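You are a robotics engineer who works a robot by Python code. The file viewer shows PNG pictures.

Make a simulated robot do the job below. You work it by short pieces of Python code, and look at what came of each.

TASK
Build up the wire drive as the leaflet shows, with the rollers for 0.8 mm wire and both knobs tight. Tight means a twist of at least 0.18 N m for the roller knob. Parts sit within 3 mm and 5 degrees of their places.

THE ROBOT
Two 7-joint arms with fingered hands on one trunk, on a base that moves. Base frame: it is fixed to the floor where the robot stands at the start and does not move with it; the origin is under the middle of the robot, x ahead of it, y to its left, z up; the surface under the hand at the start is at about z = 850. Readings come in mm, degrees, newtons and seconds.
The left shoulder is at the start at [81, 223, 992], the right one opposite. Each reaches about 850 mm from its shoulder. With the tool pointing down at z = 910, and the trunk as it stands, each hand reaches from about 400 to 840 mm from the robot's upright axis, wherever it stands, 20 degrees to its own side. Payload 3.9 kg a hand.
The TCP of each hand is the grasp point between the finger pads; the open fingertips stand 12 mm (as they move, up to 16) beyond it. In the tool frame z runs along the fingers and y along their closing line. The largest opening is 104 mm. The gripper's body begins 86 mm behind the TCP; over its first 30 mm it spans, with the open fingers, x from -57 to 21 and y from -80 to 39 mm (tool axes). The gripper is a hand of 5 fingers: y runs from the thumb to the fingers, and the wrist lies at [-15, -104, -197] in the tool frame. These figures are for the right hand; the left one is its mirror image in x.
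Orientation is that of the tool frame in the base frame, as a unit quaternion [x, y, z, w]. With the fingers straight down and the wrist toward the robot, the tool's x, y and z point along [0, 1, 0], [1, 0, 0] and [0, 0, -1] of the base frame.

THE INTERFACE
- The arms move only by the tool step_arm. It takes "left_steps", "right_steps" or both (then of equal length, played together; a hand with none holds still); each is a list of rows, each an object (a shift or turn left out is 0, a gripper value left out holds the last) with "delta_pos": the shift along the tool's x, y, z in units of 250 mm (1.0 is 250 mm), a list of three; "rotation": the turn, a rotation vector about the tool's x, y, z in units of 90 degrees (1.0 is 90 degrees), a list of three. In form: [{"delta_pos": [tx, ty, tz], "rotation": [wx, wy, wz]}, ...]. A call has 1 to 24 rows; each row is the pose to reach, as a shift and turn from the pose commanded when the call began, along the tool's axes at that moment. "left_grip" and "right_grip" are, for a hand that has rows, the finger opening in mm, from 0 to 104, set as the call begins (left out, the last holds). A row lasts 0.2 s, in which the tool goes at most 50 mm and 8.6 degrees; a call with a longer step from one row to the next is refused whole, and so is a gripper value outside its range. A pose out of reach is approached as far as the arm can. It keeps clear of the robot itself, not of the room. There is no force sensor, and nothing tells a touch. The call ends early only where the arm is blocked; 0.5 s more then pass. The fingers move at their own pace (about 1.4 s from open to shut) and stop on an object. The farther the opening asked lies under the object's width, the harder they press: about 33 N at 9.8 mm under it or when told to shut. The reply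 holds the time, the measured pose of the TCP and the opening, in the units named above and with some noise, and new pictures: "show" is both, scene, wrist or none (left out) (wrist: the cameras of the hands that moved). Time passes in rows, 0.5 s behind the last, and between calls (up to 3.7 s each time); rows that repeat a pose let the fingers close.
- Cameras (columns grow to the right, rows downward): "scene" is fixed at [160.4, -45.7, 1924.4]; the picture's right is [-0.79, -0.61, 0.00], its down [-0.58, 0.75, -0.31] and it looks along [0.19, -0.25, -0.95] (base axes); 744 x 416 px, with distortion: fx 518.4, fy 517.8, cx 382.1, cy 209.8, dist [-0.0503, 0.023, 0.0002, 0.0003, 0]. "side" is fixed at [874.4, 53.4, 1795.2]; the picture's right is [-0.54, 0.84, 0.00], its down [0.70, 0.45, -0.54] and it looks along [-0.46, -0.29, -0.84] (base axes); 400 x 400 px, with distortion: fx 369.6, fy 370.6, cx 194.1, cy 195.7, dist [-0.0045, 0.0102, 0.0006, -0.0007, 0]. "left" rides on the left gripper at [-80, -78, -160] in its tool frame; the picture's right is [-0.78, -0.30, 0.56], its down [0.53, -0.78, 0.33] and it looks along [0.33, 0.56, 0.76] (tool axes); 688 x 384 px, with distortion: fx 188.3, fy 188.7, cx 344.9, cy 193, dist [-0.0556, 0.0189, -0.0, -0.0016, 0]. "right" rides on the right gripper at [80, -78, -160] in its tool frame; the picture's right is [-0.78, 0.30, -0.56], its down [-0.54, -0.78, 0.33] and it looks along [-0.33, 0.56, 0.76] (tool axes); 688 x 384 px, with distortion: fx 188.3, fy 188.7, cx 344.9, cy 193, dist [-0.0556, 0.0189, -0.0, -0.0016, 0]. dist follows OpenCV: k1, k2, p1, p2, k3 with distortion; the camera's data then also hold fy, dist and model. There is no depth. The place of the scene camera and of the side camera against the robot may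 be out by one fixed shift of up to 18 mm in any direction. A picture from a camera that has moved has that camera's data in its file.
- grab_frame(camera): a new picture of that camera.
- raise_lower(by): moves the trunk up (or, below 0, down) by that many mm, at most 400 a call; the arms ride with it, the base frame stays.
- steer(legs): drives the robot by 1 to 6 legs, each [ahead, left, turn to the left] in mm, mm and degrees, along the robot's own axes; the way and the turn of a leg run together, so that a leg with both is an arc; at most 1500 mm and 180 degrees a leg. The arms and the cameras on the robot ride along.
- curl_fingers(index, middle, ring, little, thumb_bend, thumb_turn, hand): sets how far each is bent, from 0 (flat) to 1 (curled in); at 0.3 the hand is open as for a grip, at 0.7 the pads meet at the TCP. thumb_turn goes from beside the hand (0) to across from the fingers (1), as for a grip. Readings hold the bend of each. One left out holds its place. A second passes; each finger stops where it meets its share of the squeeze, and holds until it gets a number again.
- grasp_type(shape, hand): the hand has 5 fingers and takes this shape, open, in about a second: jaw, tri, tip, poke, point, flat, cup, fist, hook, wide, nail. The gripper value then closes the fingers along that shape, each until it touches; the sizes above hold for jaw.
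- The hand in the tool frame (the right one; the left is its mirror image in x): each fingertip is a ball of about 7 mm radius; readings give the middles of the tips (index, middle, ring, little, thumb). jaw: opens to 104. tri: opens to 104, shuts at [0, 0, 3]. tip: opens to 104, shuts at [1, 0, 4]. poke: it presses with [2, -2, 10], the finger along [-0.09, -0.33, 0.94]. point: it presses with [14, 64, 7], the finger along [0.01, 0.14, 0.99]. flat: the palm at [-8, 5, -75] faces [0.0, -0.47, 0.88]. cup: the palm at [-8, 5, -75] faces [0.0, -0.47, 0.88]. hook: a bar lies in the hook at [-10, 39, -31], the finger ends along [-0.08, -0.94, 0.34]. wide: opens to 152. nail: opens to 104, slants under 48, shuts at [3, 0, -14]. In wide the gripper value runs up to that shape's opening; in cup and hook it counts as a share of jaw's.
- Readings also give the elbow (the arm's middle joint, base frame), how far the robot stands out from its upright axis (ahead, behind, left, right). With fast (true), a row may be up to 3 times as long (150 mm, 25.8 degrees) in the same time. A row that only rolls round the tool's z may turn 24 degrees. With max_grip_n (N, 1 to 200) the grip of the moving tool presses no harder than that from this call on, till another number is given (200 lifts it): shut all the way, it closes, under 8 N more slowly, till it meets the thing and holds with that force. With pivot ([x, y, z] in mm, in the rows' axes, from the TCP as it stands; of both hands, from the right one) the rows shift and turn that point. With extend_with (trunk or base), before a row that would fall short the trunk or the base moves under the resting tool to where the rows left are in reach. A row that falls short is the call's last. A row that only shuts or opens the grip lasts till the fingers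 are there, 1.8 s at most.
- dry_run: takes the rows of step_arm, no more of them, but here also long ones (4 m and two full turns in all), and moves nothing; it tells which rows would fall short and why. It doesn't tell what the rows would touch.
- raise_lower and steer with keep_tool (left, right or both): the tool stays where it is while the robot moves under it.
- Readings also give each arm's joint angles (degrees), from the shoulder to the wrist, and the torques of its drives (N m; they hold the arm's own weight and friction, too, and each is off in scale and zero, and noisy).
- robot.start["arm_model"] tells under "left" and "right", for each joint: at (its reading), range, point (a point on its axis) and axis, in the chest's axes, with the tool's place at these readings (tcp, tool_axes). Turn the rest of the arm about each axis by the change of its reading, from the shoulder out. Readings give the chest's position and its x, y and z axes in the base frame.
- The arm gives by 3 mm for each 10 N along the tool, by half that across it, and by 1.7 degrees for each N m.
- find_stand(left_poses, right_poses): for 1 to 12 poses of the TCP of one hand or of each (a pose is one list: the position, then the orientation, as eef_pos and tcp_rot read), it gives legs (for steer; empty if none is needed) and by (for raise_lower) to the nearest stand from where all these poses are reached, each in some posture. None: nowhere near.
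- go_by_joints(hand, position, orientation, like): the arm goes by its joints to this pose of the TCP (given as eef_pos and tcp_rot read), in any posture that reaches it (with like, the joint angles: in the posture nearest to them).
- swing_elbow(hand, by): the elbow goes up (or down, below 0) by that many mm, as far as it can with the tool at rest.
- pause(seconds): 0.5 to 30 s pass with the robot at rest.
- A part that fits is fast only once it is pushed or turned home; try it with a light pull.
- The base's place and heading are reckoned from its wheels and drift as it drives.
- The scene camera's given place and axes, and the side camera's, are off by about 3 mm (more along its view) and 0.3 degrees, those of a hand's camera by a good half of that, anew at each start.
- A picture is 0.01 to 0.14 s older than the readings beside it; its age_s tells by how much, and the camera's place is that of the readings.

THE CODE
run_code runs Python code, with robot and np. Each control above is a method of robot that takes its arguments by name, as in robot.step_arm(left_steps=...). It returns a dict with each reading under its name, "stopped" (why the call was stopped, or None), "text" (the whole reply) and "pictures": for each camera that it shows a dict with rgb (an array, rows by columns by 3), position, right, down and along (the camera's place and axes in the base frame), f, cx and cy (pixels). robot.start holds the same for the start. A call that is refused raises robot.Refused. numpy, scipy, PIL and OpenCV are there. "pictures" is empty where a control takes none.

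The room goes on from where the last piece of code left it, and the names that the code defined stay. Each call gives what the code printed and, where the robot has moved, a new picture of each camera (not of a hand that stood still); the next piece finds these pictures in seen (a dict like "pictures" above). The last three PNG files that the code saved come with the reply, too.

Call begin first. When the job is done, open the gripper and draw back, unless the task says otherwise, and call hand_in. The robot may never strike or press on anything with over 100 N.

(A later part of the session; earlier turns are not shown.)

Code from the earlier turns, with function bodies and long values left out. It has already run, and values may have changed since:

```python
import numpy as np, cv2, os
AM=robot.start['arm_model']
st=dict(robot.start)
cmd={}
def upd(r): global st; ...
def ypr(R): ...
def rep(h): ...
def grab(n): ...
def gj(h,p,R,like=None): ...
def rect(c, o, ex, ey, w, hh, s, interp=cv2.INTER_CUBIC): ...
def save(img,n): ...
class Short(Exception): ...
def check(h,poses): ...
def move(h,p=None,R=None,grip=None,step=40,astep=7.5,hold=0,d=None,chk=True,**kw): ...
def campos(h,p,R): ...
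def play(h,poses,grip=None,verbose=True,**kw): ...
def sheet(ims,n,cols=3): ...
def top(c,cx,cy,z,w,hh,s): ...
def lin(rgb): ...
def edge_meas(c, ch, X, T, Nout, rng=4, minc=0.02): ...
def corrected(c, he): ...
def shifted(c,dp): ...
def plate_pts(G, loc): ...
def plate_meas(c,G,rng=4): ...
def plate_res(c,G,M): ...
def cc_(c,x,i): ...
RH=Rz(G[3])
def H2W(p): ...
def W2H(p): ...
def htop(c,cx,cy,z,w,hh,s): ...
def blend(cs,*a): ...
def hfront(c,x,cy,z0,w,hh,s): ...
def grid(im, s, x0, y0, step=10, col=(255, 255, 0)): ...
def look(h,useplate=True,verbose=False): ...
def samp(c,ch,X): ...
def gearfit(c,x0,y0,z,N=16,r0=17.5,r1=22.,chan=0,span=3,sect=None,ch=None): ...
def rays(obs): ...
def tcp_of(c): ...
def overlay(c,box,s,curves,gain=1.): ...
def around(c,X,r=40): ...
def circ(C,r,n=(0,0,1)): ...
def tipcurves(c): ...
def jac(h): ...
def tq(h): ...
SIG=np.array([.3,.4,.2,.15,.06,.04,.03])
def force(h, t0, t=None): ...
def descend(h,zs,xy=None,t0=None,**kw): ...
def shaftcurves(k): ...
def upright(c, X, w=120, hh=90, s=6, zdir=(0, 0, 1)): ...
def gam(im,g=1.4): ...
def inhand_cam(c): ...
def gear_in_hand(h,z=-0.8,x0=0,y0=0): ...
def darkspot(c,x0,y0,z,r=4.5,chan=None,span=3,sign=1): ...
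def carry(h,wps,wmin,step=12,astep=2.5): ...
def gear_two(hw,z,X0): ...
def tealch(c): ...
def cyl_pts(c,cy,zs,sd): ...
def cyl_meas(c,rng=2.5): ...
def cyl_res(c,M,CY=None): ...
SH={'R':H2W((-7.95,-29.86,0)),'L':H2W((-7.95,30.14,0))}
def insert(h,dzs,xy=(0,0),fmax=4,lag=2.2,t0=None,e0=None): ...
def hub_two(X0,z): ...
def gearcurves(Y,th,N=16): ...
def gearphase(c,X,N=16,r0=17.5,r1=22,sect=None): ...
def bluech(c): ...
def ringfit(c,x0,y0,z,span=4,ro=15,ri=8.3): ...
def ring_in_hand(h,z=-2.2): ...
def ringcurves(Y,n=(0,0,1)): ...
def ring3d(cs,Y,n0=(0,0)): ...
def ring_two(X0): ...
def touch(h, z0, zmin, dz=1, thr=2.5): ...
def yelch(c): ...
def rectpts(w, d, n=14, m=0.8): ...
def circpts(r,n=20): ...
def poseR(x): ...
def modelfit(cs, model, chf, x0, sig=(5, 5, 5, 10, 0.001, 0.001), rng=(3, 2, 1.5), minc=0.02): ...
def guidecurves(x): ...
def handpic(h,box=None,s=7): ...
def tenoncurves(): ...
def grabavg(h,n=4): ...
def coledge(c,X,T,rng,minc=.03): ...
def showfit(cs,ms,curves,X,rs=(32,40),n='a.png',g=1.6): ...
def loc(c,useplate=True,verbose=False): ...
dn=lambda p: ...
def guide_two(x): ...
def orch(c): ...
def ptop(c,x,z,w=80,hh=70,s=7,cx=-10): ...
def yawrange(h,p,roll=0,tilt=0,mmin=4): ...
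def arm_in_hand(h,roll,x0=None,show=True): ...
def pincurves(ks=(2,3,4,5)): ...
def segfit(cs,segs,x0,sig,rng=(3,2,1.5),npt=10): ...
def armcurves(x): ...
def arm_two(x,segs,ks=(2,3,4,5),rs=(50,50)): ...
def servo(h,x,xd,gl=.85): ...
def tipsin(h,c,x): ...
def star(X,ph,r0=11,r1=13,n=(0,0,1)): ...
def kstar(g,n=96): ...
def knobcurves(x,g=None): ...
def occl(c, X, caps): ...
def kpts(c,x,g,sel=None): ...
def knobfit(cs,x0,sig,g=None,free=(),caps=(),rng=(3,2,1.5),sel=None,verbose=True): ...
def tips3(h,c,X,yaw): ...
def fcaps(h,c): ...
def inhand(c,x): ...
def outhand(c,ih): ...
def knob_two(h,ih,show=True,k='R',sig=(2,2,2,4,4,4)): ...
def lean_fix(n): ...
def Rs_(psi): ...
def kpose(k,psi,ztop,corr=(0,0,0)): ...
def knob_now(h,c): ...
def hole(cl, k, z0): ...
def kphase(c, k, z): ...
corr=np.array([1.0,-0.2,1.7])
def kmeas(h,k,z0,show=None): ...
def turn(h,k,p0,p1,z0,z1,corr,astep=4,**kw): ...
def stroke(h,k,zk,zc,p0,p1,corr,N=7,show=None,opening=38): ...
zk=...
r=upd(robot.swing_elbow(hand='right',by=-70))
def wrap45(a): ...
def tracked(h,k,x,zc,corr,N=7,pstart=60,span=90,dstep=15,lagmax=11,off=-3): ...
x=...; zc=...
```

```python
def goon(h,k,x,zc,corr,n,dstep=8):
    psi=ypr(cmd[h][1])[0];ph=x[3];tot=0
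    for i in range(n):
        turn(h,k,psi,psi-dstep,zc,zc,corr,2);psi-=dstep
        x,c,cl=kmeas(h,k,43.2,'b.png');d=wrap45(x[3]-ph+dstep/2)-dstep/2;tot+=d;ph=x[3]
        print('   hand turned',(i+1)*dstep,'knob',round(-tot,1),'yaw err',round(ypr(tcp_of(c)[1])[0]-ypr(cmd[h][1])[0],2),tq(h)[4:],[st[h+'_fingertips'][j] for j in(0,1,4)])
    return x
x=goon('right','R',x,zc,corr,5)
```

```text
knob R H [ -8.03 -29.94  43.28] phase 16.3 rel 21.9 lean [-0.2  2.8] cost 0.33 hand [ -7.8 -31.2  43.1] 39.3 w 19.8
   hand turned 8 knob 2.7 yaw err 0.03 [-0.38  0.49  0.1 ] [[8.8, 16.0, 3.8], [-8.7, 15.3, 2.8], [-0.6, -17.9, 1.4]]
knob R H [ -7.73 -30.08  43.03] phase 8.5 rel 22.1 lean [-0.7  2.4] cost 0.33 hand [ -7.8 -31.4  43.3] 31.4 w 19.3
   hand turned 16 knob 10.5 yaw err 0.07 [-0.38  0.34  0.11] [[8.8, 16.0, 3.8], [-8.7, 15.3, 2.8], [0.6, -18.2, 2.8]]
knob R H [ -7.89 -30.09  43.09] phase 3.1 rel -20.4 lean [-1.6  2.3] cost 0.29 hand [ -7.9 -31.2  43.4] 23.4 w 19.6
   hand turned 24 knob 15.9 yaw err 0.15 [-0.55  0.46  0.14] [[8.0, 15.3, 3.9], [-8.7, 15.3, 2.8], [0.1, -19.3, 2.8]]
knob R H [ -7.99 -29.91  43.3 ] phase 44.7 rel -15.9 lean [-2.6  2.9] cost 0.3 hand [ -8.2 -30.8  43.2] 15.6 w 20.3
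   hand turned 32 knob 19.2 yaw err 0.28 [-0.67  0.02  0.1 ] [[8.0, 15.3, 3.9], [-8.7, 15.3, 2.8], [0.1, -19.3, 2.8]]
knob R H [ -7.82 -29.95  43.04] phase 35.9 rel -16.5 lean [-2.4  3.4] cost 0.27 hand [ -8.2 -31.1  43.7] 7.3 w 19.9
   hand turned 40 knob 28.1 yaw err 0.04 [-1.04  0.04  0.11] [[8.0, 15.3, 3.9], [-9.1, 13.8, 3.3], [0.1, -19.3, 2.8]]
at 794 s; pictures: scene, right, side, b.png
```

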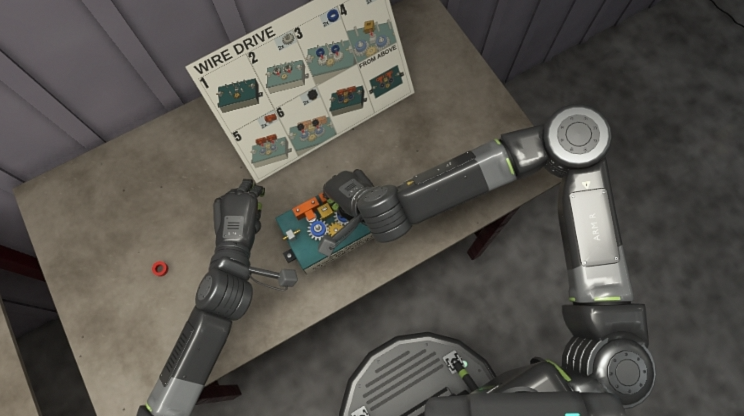

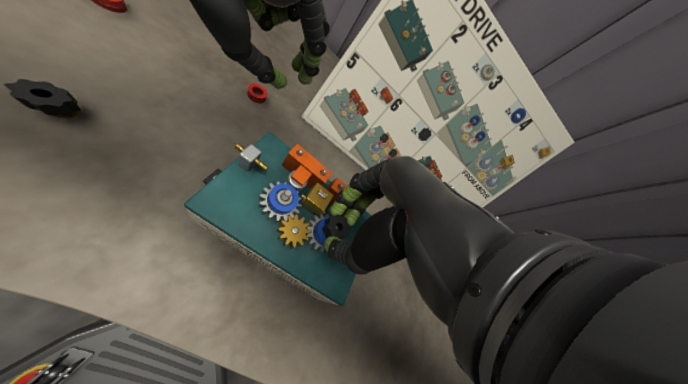

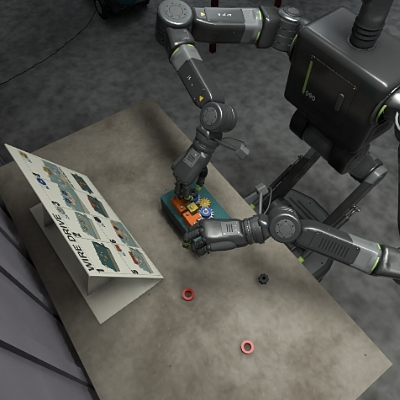

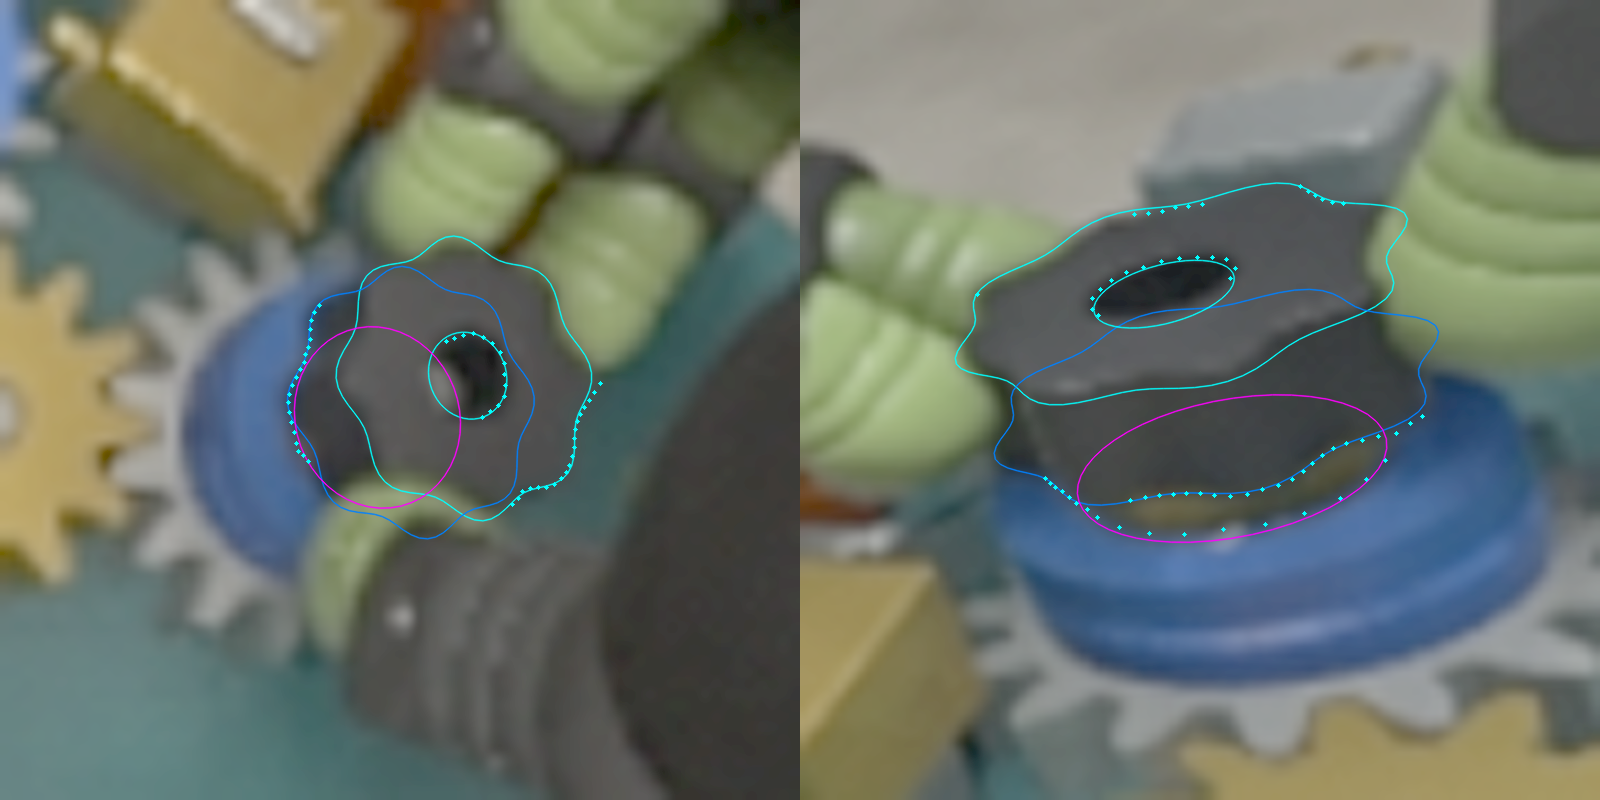

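```python
print(SIG);J=jac('right');print(J.round(3))
C=np.linalg.inv((J/SIG)@(J/SIG).T);print('sd of wrench',np.sqrt(np.diag(C)))
T=[];
for i in range(6):
    upd(robot.pause(seconds=.5));T.append(tq('right'))
print(np.array(T))
print(AM['right'].keys());print(st['text'][:3000])
```

```text
[0.3  0.4  0.2  0.15 0.06 0.04 0.03]
[[ 0.21  0.19  0.07 -0.38 -0.18 -0.03  0.01]
 [ 0.   -0.41  0.26  0.14  0.    0.22  0.04]
 [ 0.46  0.04  0.38 -0.06 -0.09  0.02  0.01]
 [ 0.01  0.18  0.87 -0.06  0.14  0.8   0.59]
 [-1.   -0.   -0.46  0.24  0.96  0.03  0.1 ]
 [ 0.   -0.98  0.17  0.97 -0.23  0.59 -0.8 ]]
sd of wrench [0.62 1.23 0.57 0.24 0.15 0.12]
[[17.4   1.1   7.87 -1.71 -1.09 -0.1   0.04]
 [17.39  0.9   7.58 -2.   -1.16 -0.07  0.02]
 [17.2   0.57  8.06 -2.4  -1.2  -0.06  0.06]
 [17.4   0.56  7.8  -1.6  -1.16 -0.04  0.11]
 [17.08  0.77  8.15 -1.7  -1.15 -0.04  0.05]
 [17.6   0.79  8.15 -1.95 -1.1  -0.11  0.  ]]
dict_keys(['at', 'range', 'point', 'axis', 'slides', 'tcp', 'tool_axes'])
t: 797.4
left_eef_pos: [556.1, -161.8, 976.7]
left_tcp_rot: [0.902, 0.307, 0.097, 0.287]
left_width: 9.0
left_shape: tri
left_bend: [0.66, 0.66, 0.95, 0.96, 0.67, 1.0]
left_fingertips: [[-8.5, 11.9, 4.2], [8.8, 11.9, 3.7], [24.5, -6.5, -56.3], [35.8, -8.0, -62.4], [0.1, -12.9, 3.0]]
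left_joint angles: [58.2, 46.7, -62.2, 109.1, -153.9, 35.7, -135.3]
left_joint torques: [10.12, 2.7, 9.14, 1.85, -0.58, -0.85, -0.07]
left_elbow: [357.8, 292.5, 1040.6]
right_eef_pos: [418.3, -254.5, 951.7]
right_tcp_rot: [0.793, 0.61, 0.011, -0.011]
right_width: 19.9
right_shape: tri
right_bend: [0.64, 0.65, 1.0, 1.0, 0.62, 1.0]
right_fingertips: [[8.0, 15.3, 3.9], [-9.1, 13.8, 3.3], [-25.2, -4.5, -65.1], [-37.6, -5.2, -70.5], [0.1, -19.3, 2.8]]
right_joint angles: [103.2, 28.0, -105.6, 111.3, 57.4, -68.8, 86.8]
right_joint torques: [17.6, 0.79, 8.15, -1.95, -1.1, -0.11, 0.0]
right_elbow: [146.3, -493.7, 1218.1]
trunk travel left (down, up): [-286.0, 105.0]
robot x, y, heading: [-17.2, -42.4, -21.6]
stands out: [609.0, 376.0, 526.0, 427.0]
chest position: [-30.1, -35.4, 1168.6]
chest axes: [[0.9277, -0.3705, -0.0453], [0.3709, 0.9287, -0.0006], [0.0423, -0.0162, 0.999]]
at 797 s; pictures: scene, side
```

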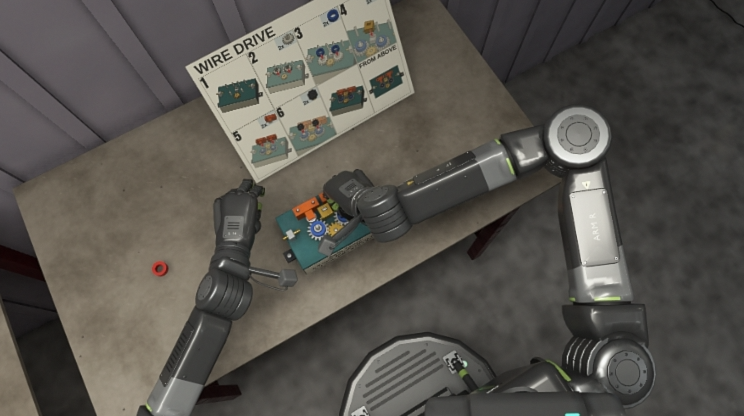

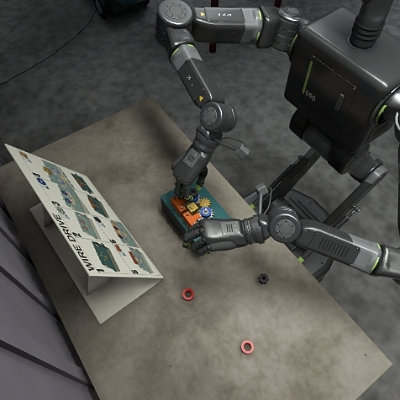

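```python
def tqavg(h,n=16):
    T=[]
    for i in range(n):upd(robot.pause(seconds=.5));T.append(tq(h))
    return np.mean(T,0)
def wrench(h,d,n=16):
    J=jac(h);s=SIG*np.sqrt(2/n)*.8+.005
    A=np.vstack([J.T/s[:,None],np.diag([1/10,1/10,1/10,1/.08,1/.08,1/5.])]);w=np.linalg.lstsq(A,np.r_[d/s,np.zeros(6)],rcond=None)[0]
    w2=np.linalg.lstsq(J.T/s[:,None],d/s,rcond=None)[0]
    print('dtau',d.round(3),'\n F',w[:3].round(1),'M',w[3:].round(3),'sd',np.sqrt(np.diag(np.linalg.inv(A.T@A)))[5].round(3),' free M',w2[3:].round(3));return w
def release_measure(h,k,n=16):
    a=tqavg(h,n);move(h,grip=38,hold=5,verbose=False);b=tqavg(h,n);w=wrench(h,a-b,n)
    x,c,cl=kmeas(h,k,43.2,'b.png');return x,w,c
x,w,c=release_measure('right','R')
```

```text
dtau [ 1.39  0.44  0.84 -0.51 -0.34 -0.07  0.05] 
 F [ 0.7 -0.5  2.6] M [ 0.01  0.01 -0.03] sd 0.031  free M [ 0.02  0.01 -0.03]
knob R H [ -7.92 -30.02  43.15] phase 35.7 rel -16.6 lean [-2.1  1.7] cost 0.27 hand [ -8.2 -30.9  44.6] 7.3 w 38.0
at 816 s; pictures: scene, right, side, b.png
```

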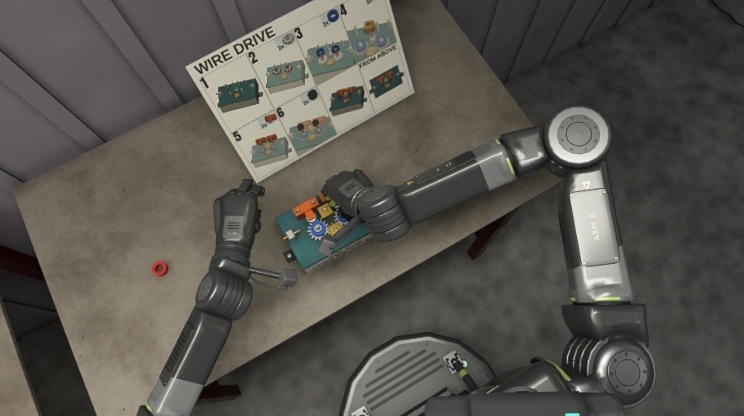

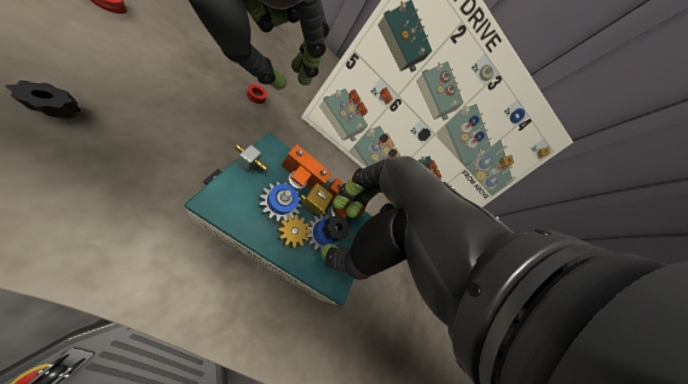

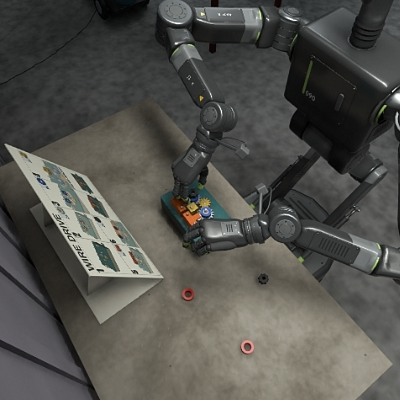

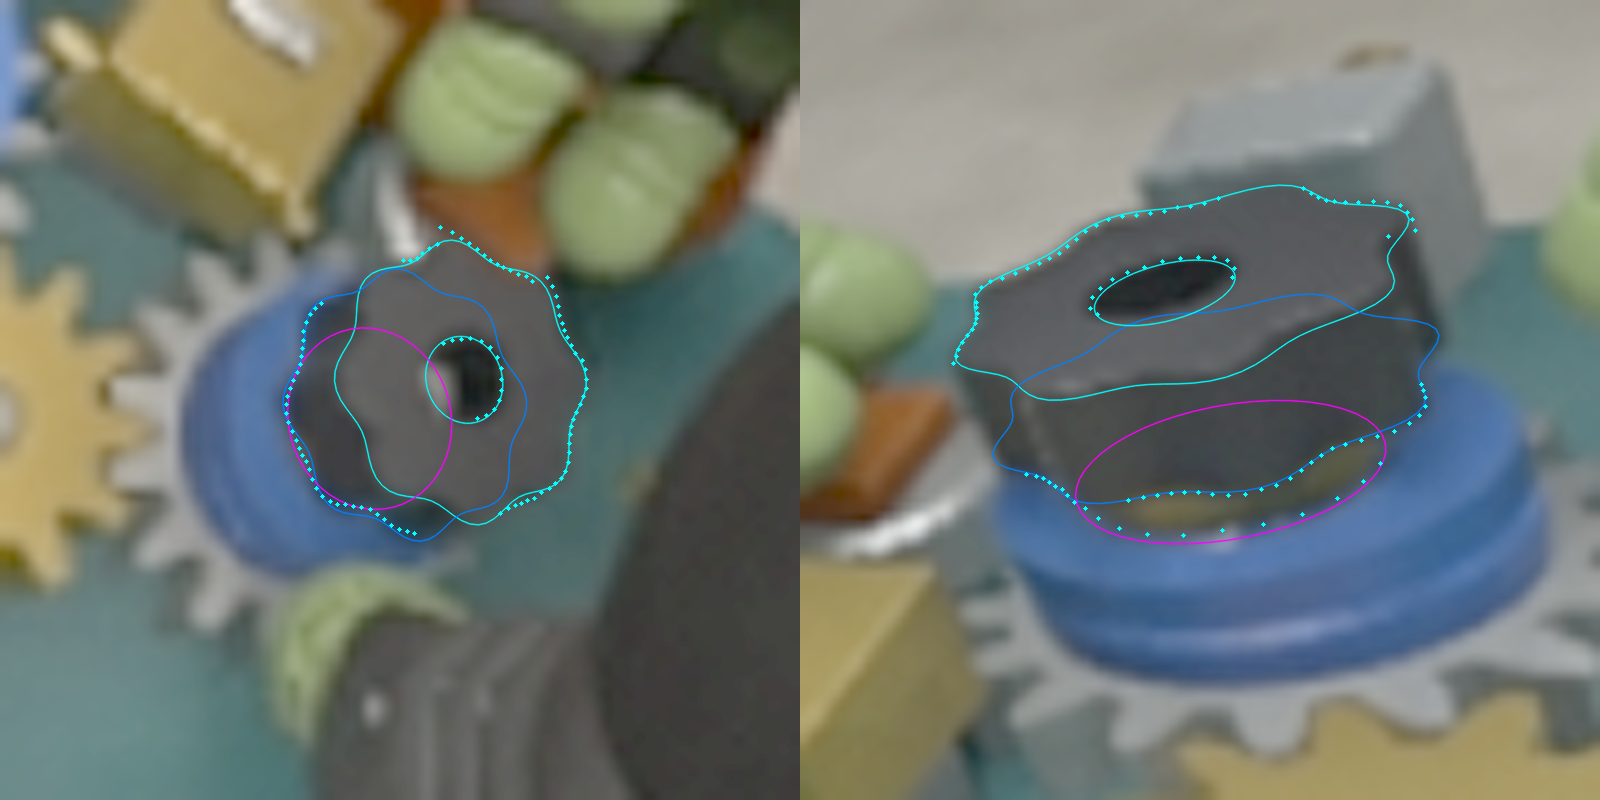

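```python
def centre(h,k,psi,zt,corr):
    for i in range(2):
        c=look(h);t=knob_now(h,c)[0];e=np.r_[W2H(SH[k])[:2],zt]-t
        if np.abs(e).max()<.45:break
        corr=corr+RH.apply(e)*.85;move(h,*kpose(k,psi,zt,corr),verbose=False,chk=False)
    print('centred',knob_now(h,look(h))[0].round(1),'corr',corr.round(1));return corr
def tracked2(h,k,x,zc,corr,N,pstart=55,span=75,dstep=12.5,lagmax=25,off=-3):
    zk=W2H(x[:3])[2];psi=ypr(cmd[h][1])[0];p0=pstart+wrap45(x[3]+off-pstart)
    if st[h+'_width']<30:move(h,grip=38,hold=4,verbose=False)
    turn(h,k,psi,p0,zc,zk-.2,corr,7);zc=zk-.2;corr=centre(h,k,p0,zc,corr)
    move(h,grip=0,hold=10,max_grip_n=N,verbose=False)
    x0=x;x,c,cl=kmeas(h,k,zk);ph=x[3];tot=wrap45(ph-x0[3]);psi=p0;print('   tips',[st[h+'_fingertips'][j] for j in(0,1,4)])
    while p0-psi<span-1:
        turn(h,k,psi,psi-dstep,zc,zc,corr,2.5);psi-=dstep
        x,c,cl=kmeas(h,k,zk,'b.png');d=wrap45(x[3]-ph+dstep/2)-dstep/2;tot+=d;ph=x[3]
        lag=(p0-psi)+tot;print('   hand turned',round(p0-psi,1),'knob',round(-tot,1),'lag',round(lag,1),tq(h)[4:],[st[h+'_fingertips'][j] for j in(0,1,4)])
        if lag>lagmax:break
    return x,zc,corr,-tot
r=upd(robot.swing_elbow(hand='right',by=-50))
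x,zc,corr,tot=tracked2('right','R',x,zc,corr,14)
```

```text
centred [ -8.  -30.   42.5] corr [2.1 0.2 1.5]
knob R H [ -8.05 -29.95  43.15] phase 34.2 rel 1.5 lean [-0.3  2.5] cost 0.25 hand [ -8.1 -30.   42.6] 32.7 w 16.7
   tips [[9.1, 14.8, 4.4], [-8.9, 15.1, 4.1], [0.2, -17.5, 2.9]]
knob R H [ -7.75 -29.97  43.03] phase 23.5 rel 3.0 lean [0.1 2.6] cost 0.26 hand [ -7.5 -29.9  42.6] 20.5 w 16.1
   hand turned 12.5 knob 12.2 lag 0.3 [-1.56  0.66  0.09] [[9.0, 13.9, 4.1], [-8.5, 13.5, 4.0], [-0.1, -19.3, 3.0]]
knob R H [ -7.87 -29.79  43.17] phase 13.1 rel 4.9 lean [-2.3  2.1] cost 0.26 hand [ -7.5 -29.8  42.5] 8.2 w 16.4
   hand turned 25.0 knob 22.6 lag 2.4 [-1.47  0.17  0.14] [[9.0, 13.9, 4.1], [-8.5, 13.5, 4.0], [-0.8, -18.3, 2.8]]
knob R H [ -7.8  -29.8   43.13] phase 2.8 rel 7.2 lean [-1.1  2.9] cost 0.26 hand [ -7.7 -29.6  42.8] -4.4 w 16.6
   hand turned 37.5 knob 32.9 lag 4.6 [-1.62 -0.25  0.18] [[10.0, 13.3, 3.8], [-8.5, 13.5, 4.0], [-0.8, -18.3, 2.8]]
knob R H [ -7.59 -30.41  42.72] phase 3.0 rel 19.9 lean [-0.1  3.1] cost 0.32 hand [ -7.1 -28.5  43.3] -17.0 w 14.7
   hand turned 50.0 knob 32.8 lag 17.2 [-1.39 -1.    0.05] [[8.9, 12.2, 3.9], [-8.5, 15.2, 3.9], [-2.1, -18.8, 2.9]]
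knob R H [ -7.54 -30.47  42.67] phase 41.5 rel -19.2 lean [0.  2.2] cost 0.28 hand [ -6.5 -28.2  43.2] -29.4 w 15.2
   hand turned 62.5 knob 39.3 lag 23.2 [-1.11 -1.04  0.14] [[7.7, 11.7, 4.6], [-8.7, 16.2, 3.3], [-2.1, -18.8, 2.9]]
knob R H [ -7.62 -30.08  43.1 ] phase 35.4 rel -12.8 lean [0.2 3.2] cost 0.26 hand [ -6.6 -29.   43.2] -41.8 w 15.2
   hand turned 75.0 knob 45.3 lag 29.7 [-0.92 -0.92  0.24] [[7.7, 11.7, 4.6], [-8.6, 16.3, 4.2], [-2.1, -18.8, 2.9]]
at 831 s; pictures: scene, right, side, b.png
```

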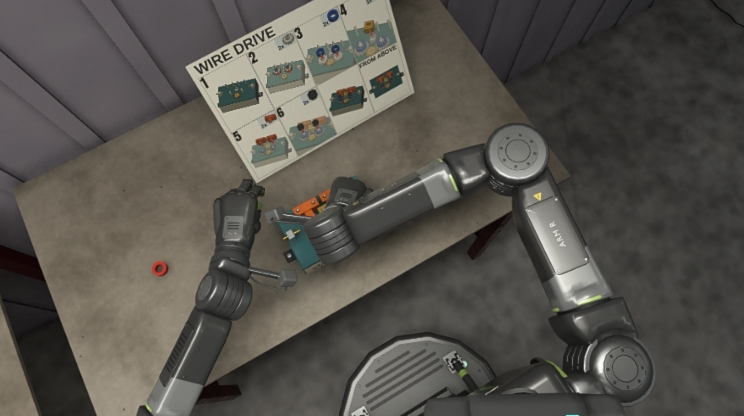

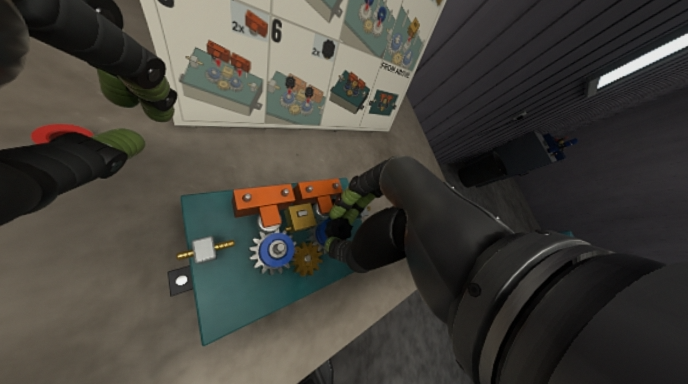

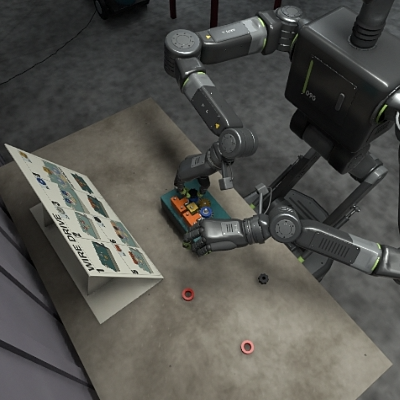

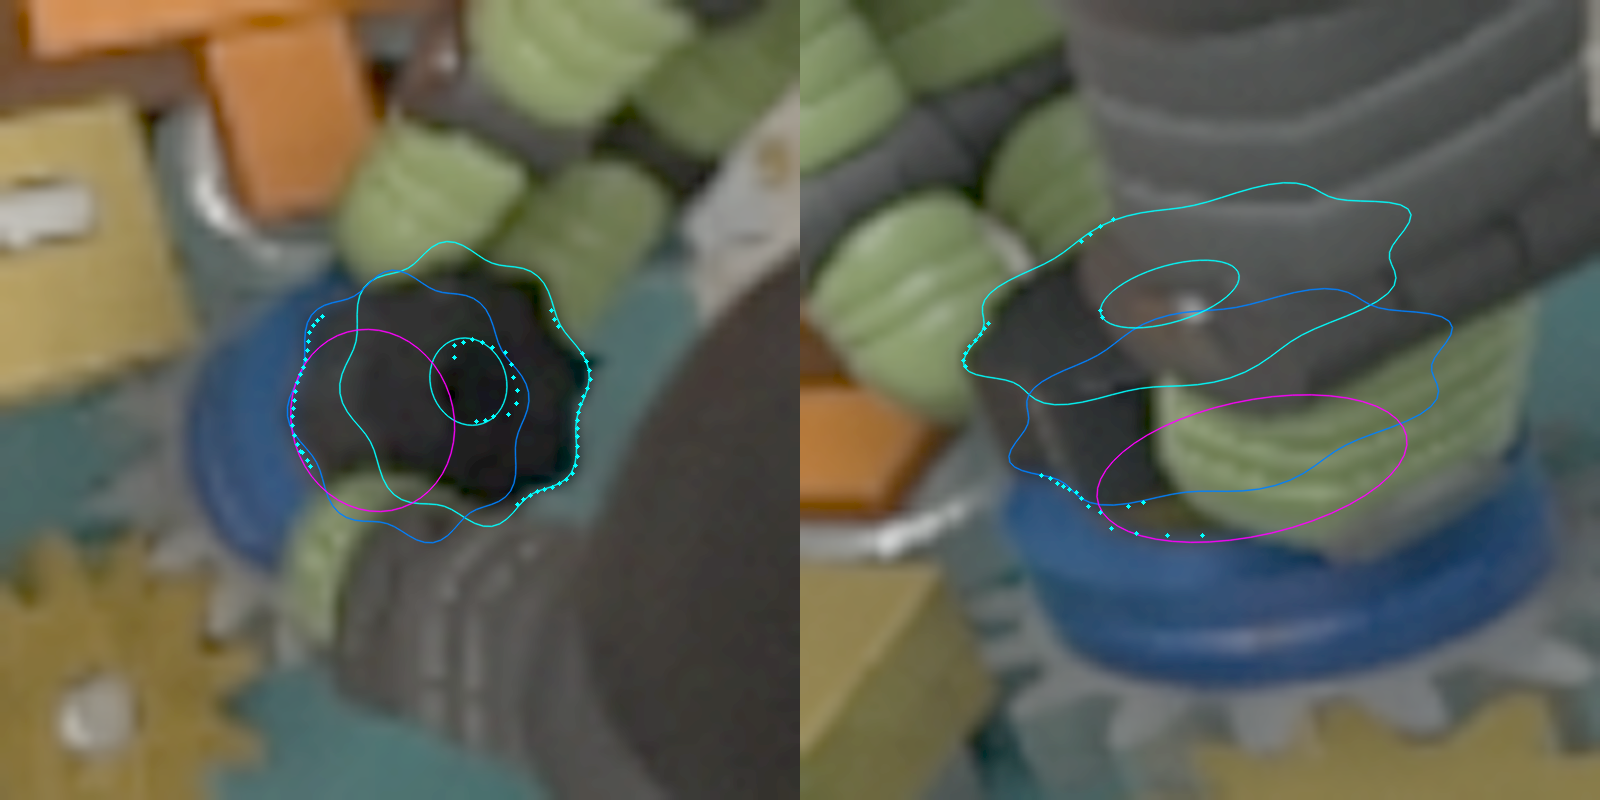

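```python
x,w,c=release_measure('right','R',20)
turn('right','R',ypr(cmd['right'][1])[0],15,zc,zc,corr,7)
x,c,cl=kmeas('right','R',43,'b.png')
```

```text
dtau [ 0.62  1.4  -0.32 -1.01 -0.4  -0.53  0.17] 
 F [ 2.  -1.9  0.5] M [-0.04  0.03 -0.21] sd 0.031  free M [-0.08  0.04 -0.23]
knob R H [ -7.98 -29.96  43.41] phase 35.9 rel -12.0 lean [0.9 2. ] cost 0.25 hand [ -6.6 -29.7  43.2] -42.1 w 38.9
knob R H [ -7.89 -30.01  42.93] phase 36.1 rel 21.2 lean [-1.8  1.8] cost 0.26 hand [ -6.9 -30.2  42.6] 14.9 w 39.5
at 856 s; pictures: scene, right, side, b.png
```

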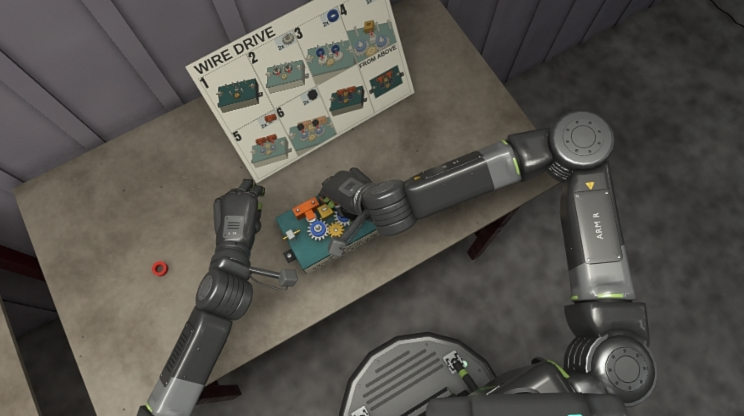

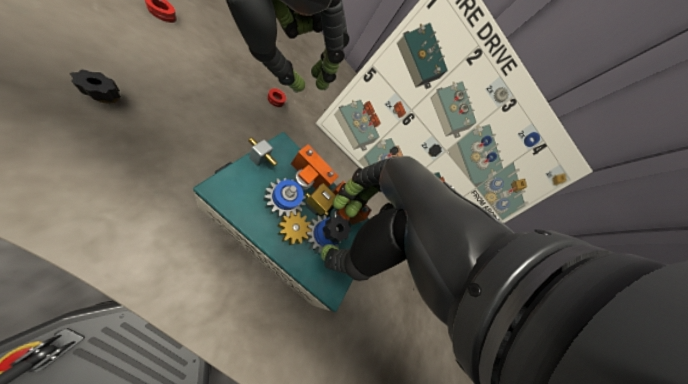

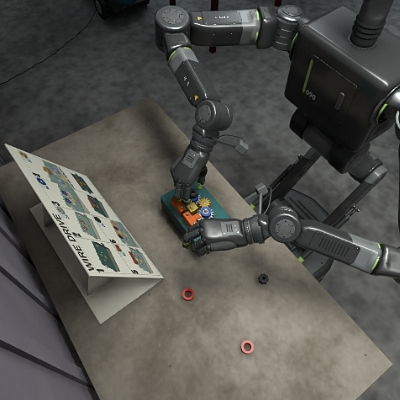

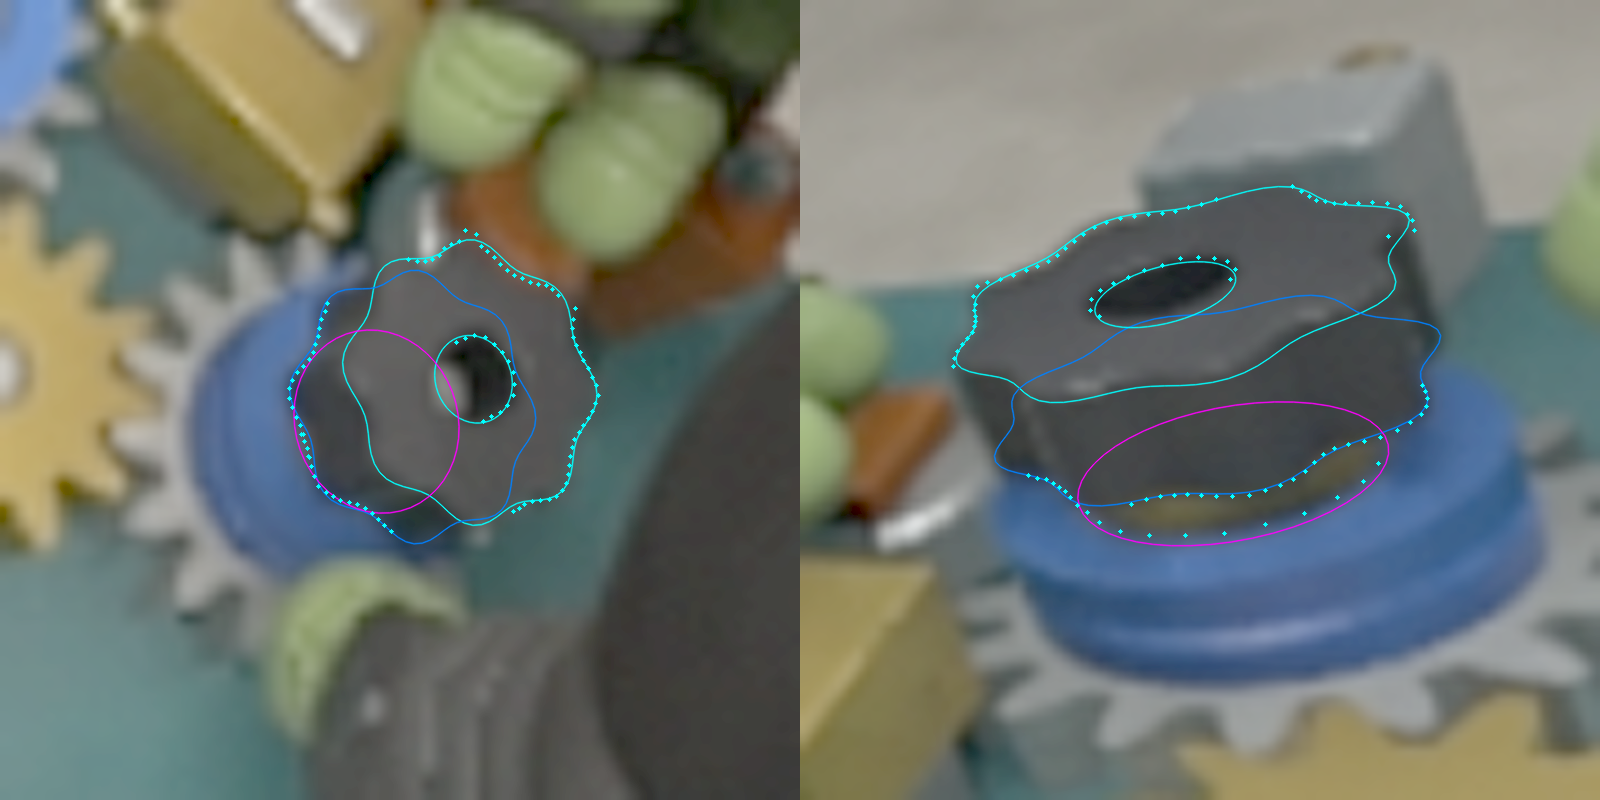

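```python
x,zc,corr,tot=tracked2('right','R',x,zc,corr,22,pstart=40,span=40,dstep=8,lagmax=22,off=0)
x,w,c=release_measure('right','R',20)
```

```text
centred [ -7.9 -29.7  43. ] corr [1.1 0.1 2.3]
knob R H [ -7.82 -29.99  42.9 ] phase 36.4 rel 0.1 lean [-0.3  2.4] cost 0.26 hand [ -8.1 -29.8  42.7] 36.3 w 17.6
   tips [[9.4, 13.4, 4.8], [-8.9, 15.4, 2.0], [0.2, -18.1, 2.4]]
knob R H [ -7.85 -30.02  43.13] phase 36.5 rel 8.2 lean [-0.5  2.6] cost 0.3 hand [ -8.3 -29.3  43.4] 28.3 w 15.2
   hand turned 8.0 knob -0.4 lag 8.4 [-1.04 -0.02  0.03] [[8.7, 12.0, 4.3], [-8.9, 13.6, 3.2], [-2.0, -17.4, 3.5]]
knob R H [ -7.84 -30.03  42.93] phase 34.7 rel 14.0 lean [-0.2  3.3] cost 0.26 hand [ -8.8 -28.7  43.2] 20.7 w 14.1
   hand turned 16.0 knob 1.4 lag 14.6 [-1.11 -0.3   0.21] [[9.2, 12.0, 3.9], [-10.2, 14.8, 4.3], [-3.6, -17.4, 1.5]]
knob R H [ -7.86 -29.94  42.99] phase 20.6 rel 7.9 lean [-0.3  4.2] cost 0.26 hand [ -8.6 -29.2  43.1] 12.7 w 15.9
   hand turned 24.0 knob 15.5 lag 8.5 [-1.09 -0.46  0.31] [[8.2, 12.6, 4.3], [-10.9, 13.9, 4.6], [-0.3, -18.1, 1.7]]
knob R H [ -7.75 -29.98  42.93] phase 20.3 rel 15.2 lean [-0.1  3.5] cost 0.27 hand [ -8.7 -28.2  43.1] 5.1 w 15.8
   hand turned 32.0 knob 15.9 lag 16.1 [-1.23 -0.87  0.28] [[9.3, 13.7, 2.3], [-10.3, 15.6, 3.8], [-2.4, -18.1, 2.9]]
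knob R H [ -7.84 -30.05  42.8 ] phase 24.5 rel -16.8 lean [-1.4  1.3] cost 0.32 hand [ -4.  -25.9  43.2] -3.7 w 10.5
   hand turned 40.0 knob 11.6 lag 28.4 [ 0.63 -2.14 -0.38] [[8.2, 7.8, 2.1], [-8.8, 12.1, 3.8], [13.0, -0.2, -3.0]]
dtau [-0.98  2.28 -1.8   2.54  1.94 -2.03 -0.45] 
 F [-12.1 -10.2   3.8] M [ 0.04  0.03 -0.  ] sd 0.03  free M [0.07 0.04 0.01]
knob R H [ -7.73 -30.2   42.78] phase 24.5 rel -16.8 lean [-0.7  2.7] cost 0.29 hand [ -8.1 -29.5  44. ] -3.6 w 38.2
at 890 s; pictures: scene, right, side, b.png
```

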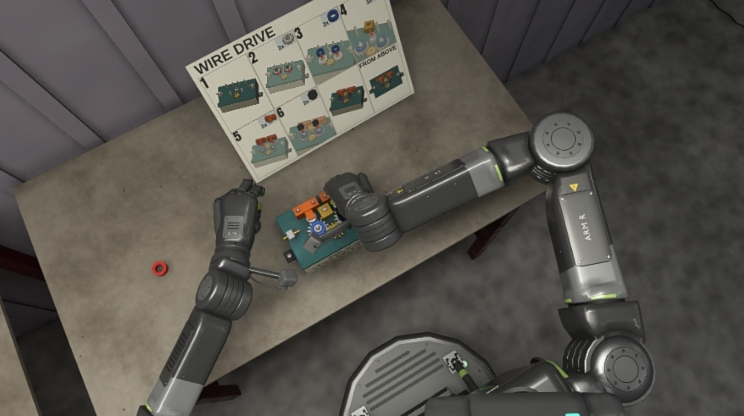

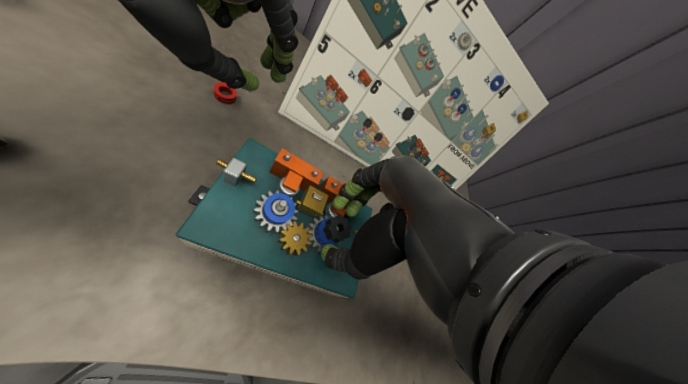

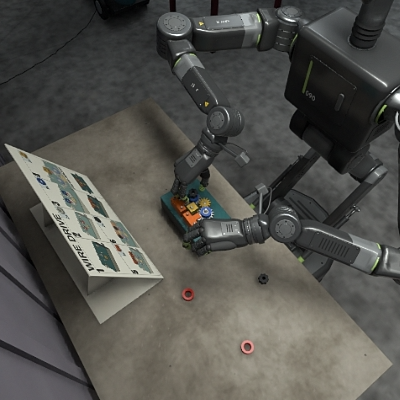

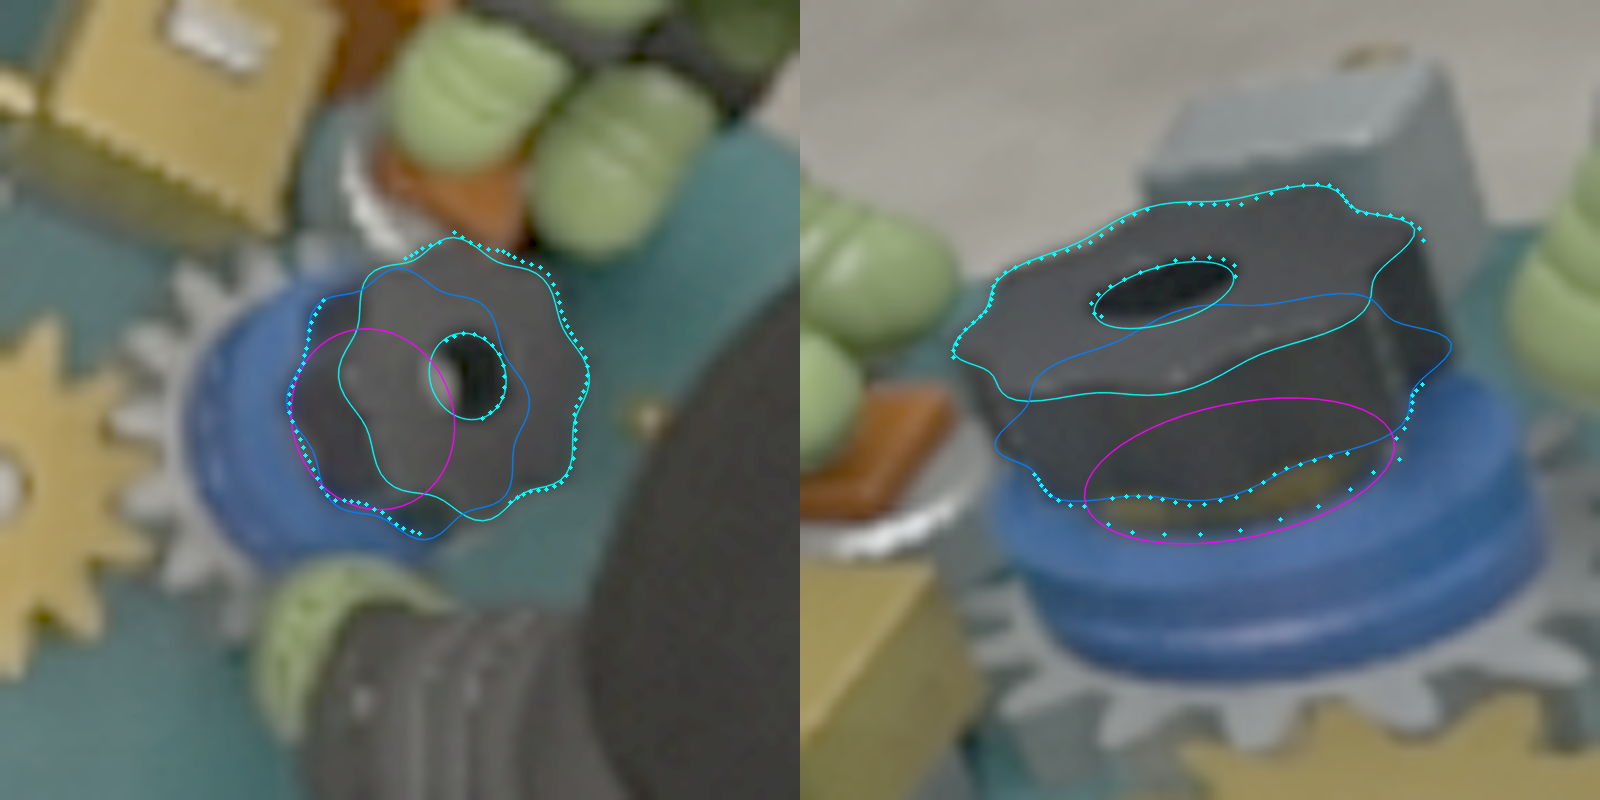

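```python
def tighten(h,k,x,zc,corr,N,pstart=40,off=20,dstep=4,maxturn=36,adv=12,lagmax=20):
    zk=W2H(x[:3])[2];psi=ypr(cmd[h][1])[0];p0=pstart+wrap45(x[3]+off-pstart)
    if st[h+'_width']<30:move(h,grip=38,hold=4,verbose=False)
    turn(h,k,psi,p0+4,zc,zk-.2,corr,7);zc=zk-.2;turn(h,k,p0+4,p0,zc,zc,corr,2);corr=centre(h,k,p0,zc,corr)
    t0=tqavg(h,8)
    move(h,grip=0,hold=10,max_grip_n=N,verbose=False)
    x0=x;x,c,cl=kmeas(h,k,zk);ph=x[3];tot=wrap45(ph-x0[3]);psi=p0;print('   tips',[st[h+'_fingertips'][j] for j in(0,1,4)],(tqavg(h,4)-t0).round(2))
    while p0-psi<maxturn-1:
        turn(h,k,psi,psi-dstep,zc,zc,corr,1.5);psi-=dstep
        x,c,cl=kmeas(h,k,zk,'b.png');d=wrap45(x[3]-ph+dstep/2)-dstep/2;tot+=d;ph=x[3]
        lag=(p0-psi)+tot;print('   hand',round(p0-psi,1),'knob',round(-tot,1),'lag',round(lag,1),(tqavg(h,4)-t0)[4:].round(2),[st[h+'_fingertips'][j] for j in(0,1,4)])
        if lag>lagmax or -tot>adv:break
    return x,zc,corr,-tot
x,zc,corr,tot=tighten('right','R',x,zc,corr,22)
```

```text
centred [ -7.7 -29.9  42.7] corr [2.2 0.2 2.1]
knob R H [ -7.87 -30.29  42.94] phase 25.3 rel -19.7 lean [-0.5  1.2] cost 0.29 hand [ -7.9 -29.9  42.4] 45.0 w 15.4
   tips [[9.7, 12.1, 3.8], [-10.0, 14.8, 3.0], [-1.3, -18.3, 2.2]] [ 0.16  0.89  0.01 -0.86 -0.31 -0.29 -0.04]
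knob R H [ -7.83 -30.18  43.09] phase 26.4 rel -14.5 lean [-0.5  0.7] cost 0.28 hand [ -8.  -29.1  42.4] 40.9 w 15.0
   hand 4.0 knob -1.8 lag 5.8 [-0.52 -0.45  0.02] [[9.5, 12.7, 4.2], [-8.8, 13.6, 4.0], [0.3, -19.1, 2.3]]
knob R H [ -7.87 -30.05  42.93] phase 22.1 rel -14.8 lean [0.1 3.3] cost 0.26 hand [ -8.1 -28.7  42.3] 36.9 w 15.3
   hand 8.0 knob 2.4 lag 5.6 [-0.71 -0.91 -0.04] [[9.5, 12.7, 4.2], [-8.8, 13.6, 4.0], [0.3, -19.1, 2.3]]
knob R H [ -7.91 -30.06  42.92] phase 23.2 rel -9.9 lean [-0.3  1.9] cost 0.25 hand [ -8.  -28.8  42.6] 33.1 w 15.3
   hand 12.0 knob 1.3 lag 10.7 [-0.69 -1.03 -0.05] [[9.5, 12.7, 4.2], [-9.2, 14.5, 4.2], [0.3, -19.1, 2.3]]
knob R H [ -7.78 -30.15  42.86] phase 23.1 rel -5.8 lean [-0.3  1.8] cost 0.23 hand [ -7.9 -28.6  42.4] 28.9 w 15.6
   hand 16.0 knob 1.5 lag 14.5 [-0.87 -0.77  0.04] [[9.6, 10.4, 3.9], [-9.2, 14.5, 4.2], [-1.1, -19.6, 2.2]]
knob R H [ -7.8  -30.08  42.83] phase 22.4 rel -2.5 lean [0.  2.7] cost 0.27 hand [ -7.6 -28.6  42.6] 25.0 w 14.8
   hand 20.0 knob 2.1 lag 17.9 [-0.8  -0.64  0.12] [[8.1, 11.1, 4.3], [-7.2, 14.9, 3.2], [2.7, -18.8, 2.5]]
knob R H [ -7.78 -29.95  42.9 ] phase 22.1 rel 0.9 lean [0.1 2.6] cost 0.25 hand [ -8.  -27.9  42.7] 21.1 w 15.1
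   hand 24.0 knob 2.5 lag 21.5 [-0.99 -1.02  0.09] [[10.9, 10.6, 3.7], [-6.5, 13.8, 2.5], [2.5, -19.4, 2.2]]
at 920 s; pictures: scene, right, side, b.png
```

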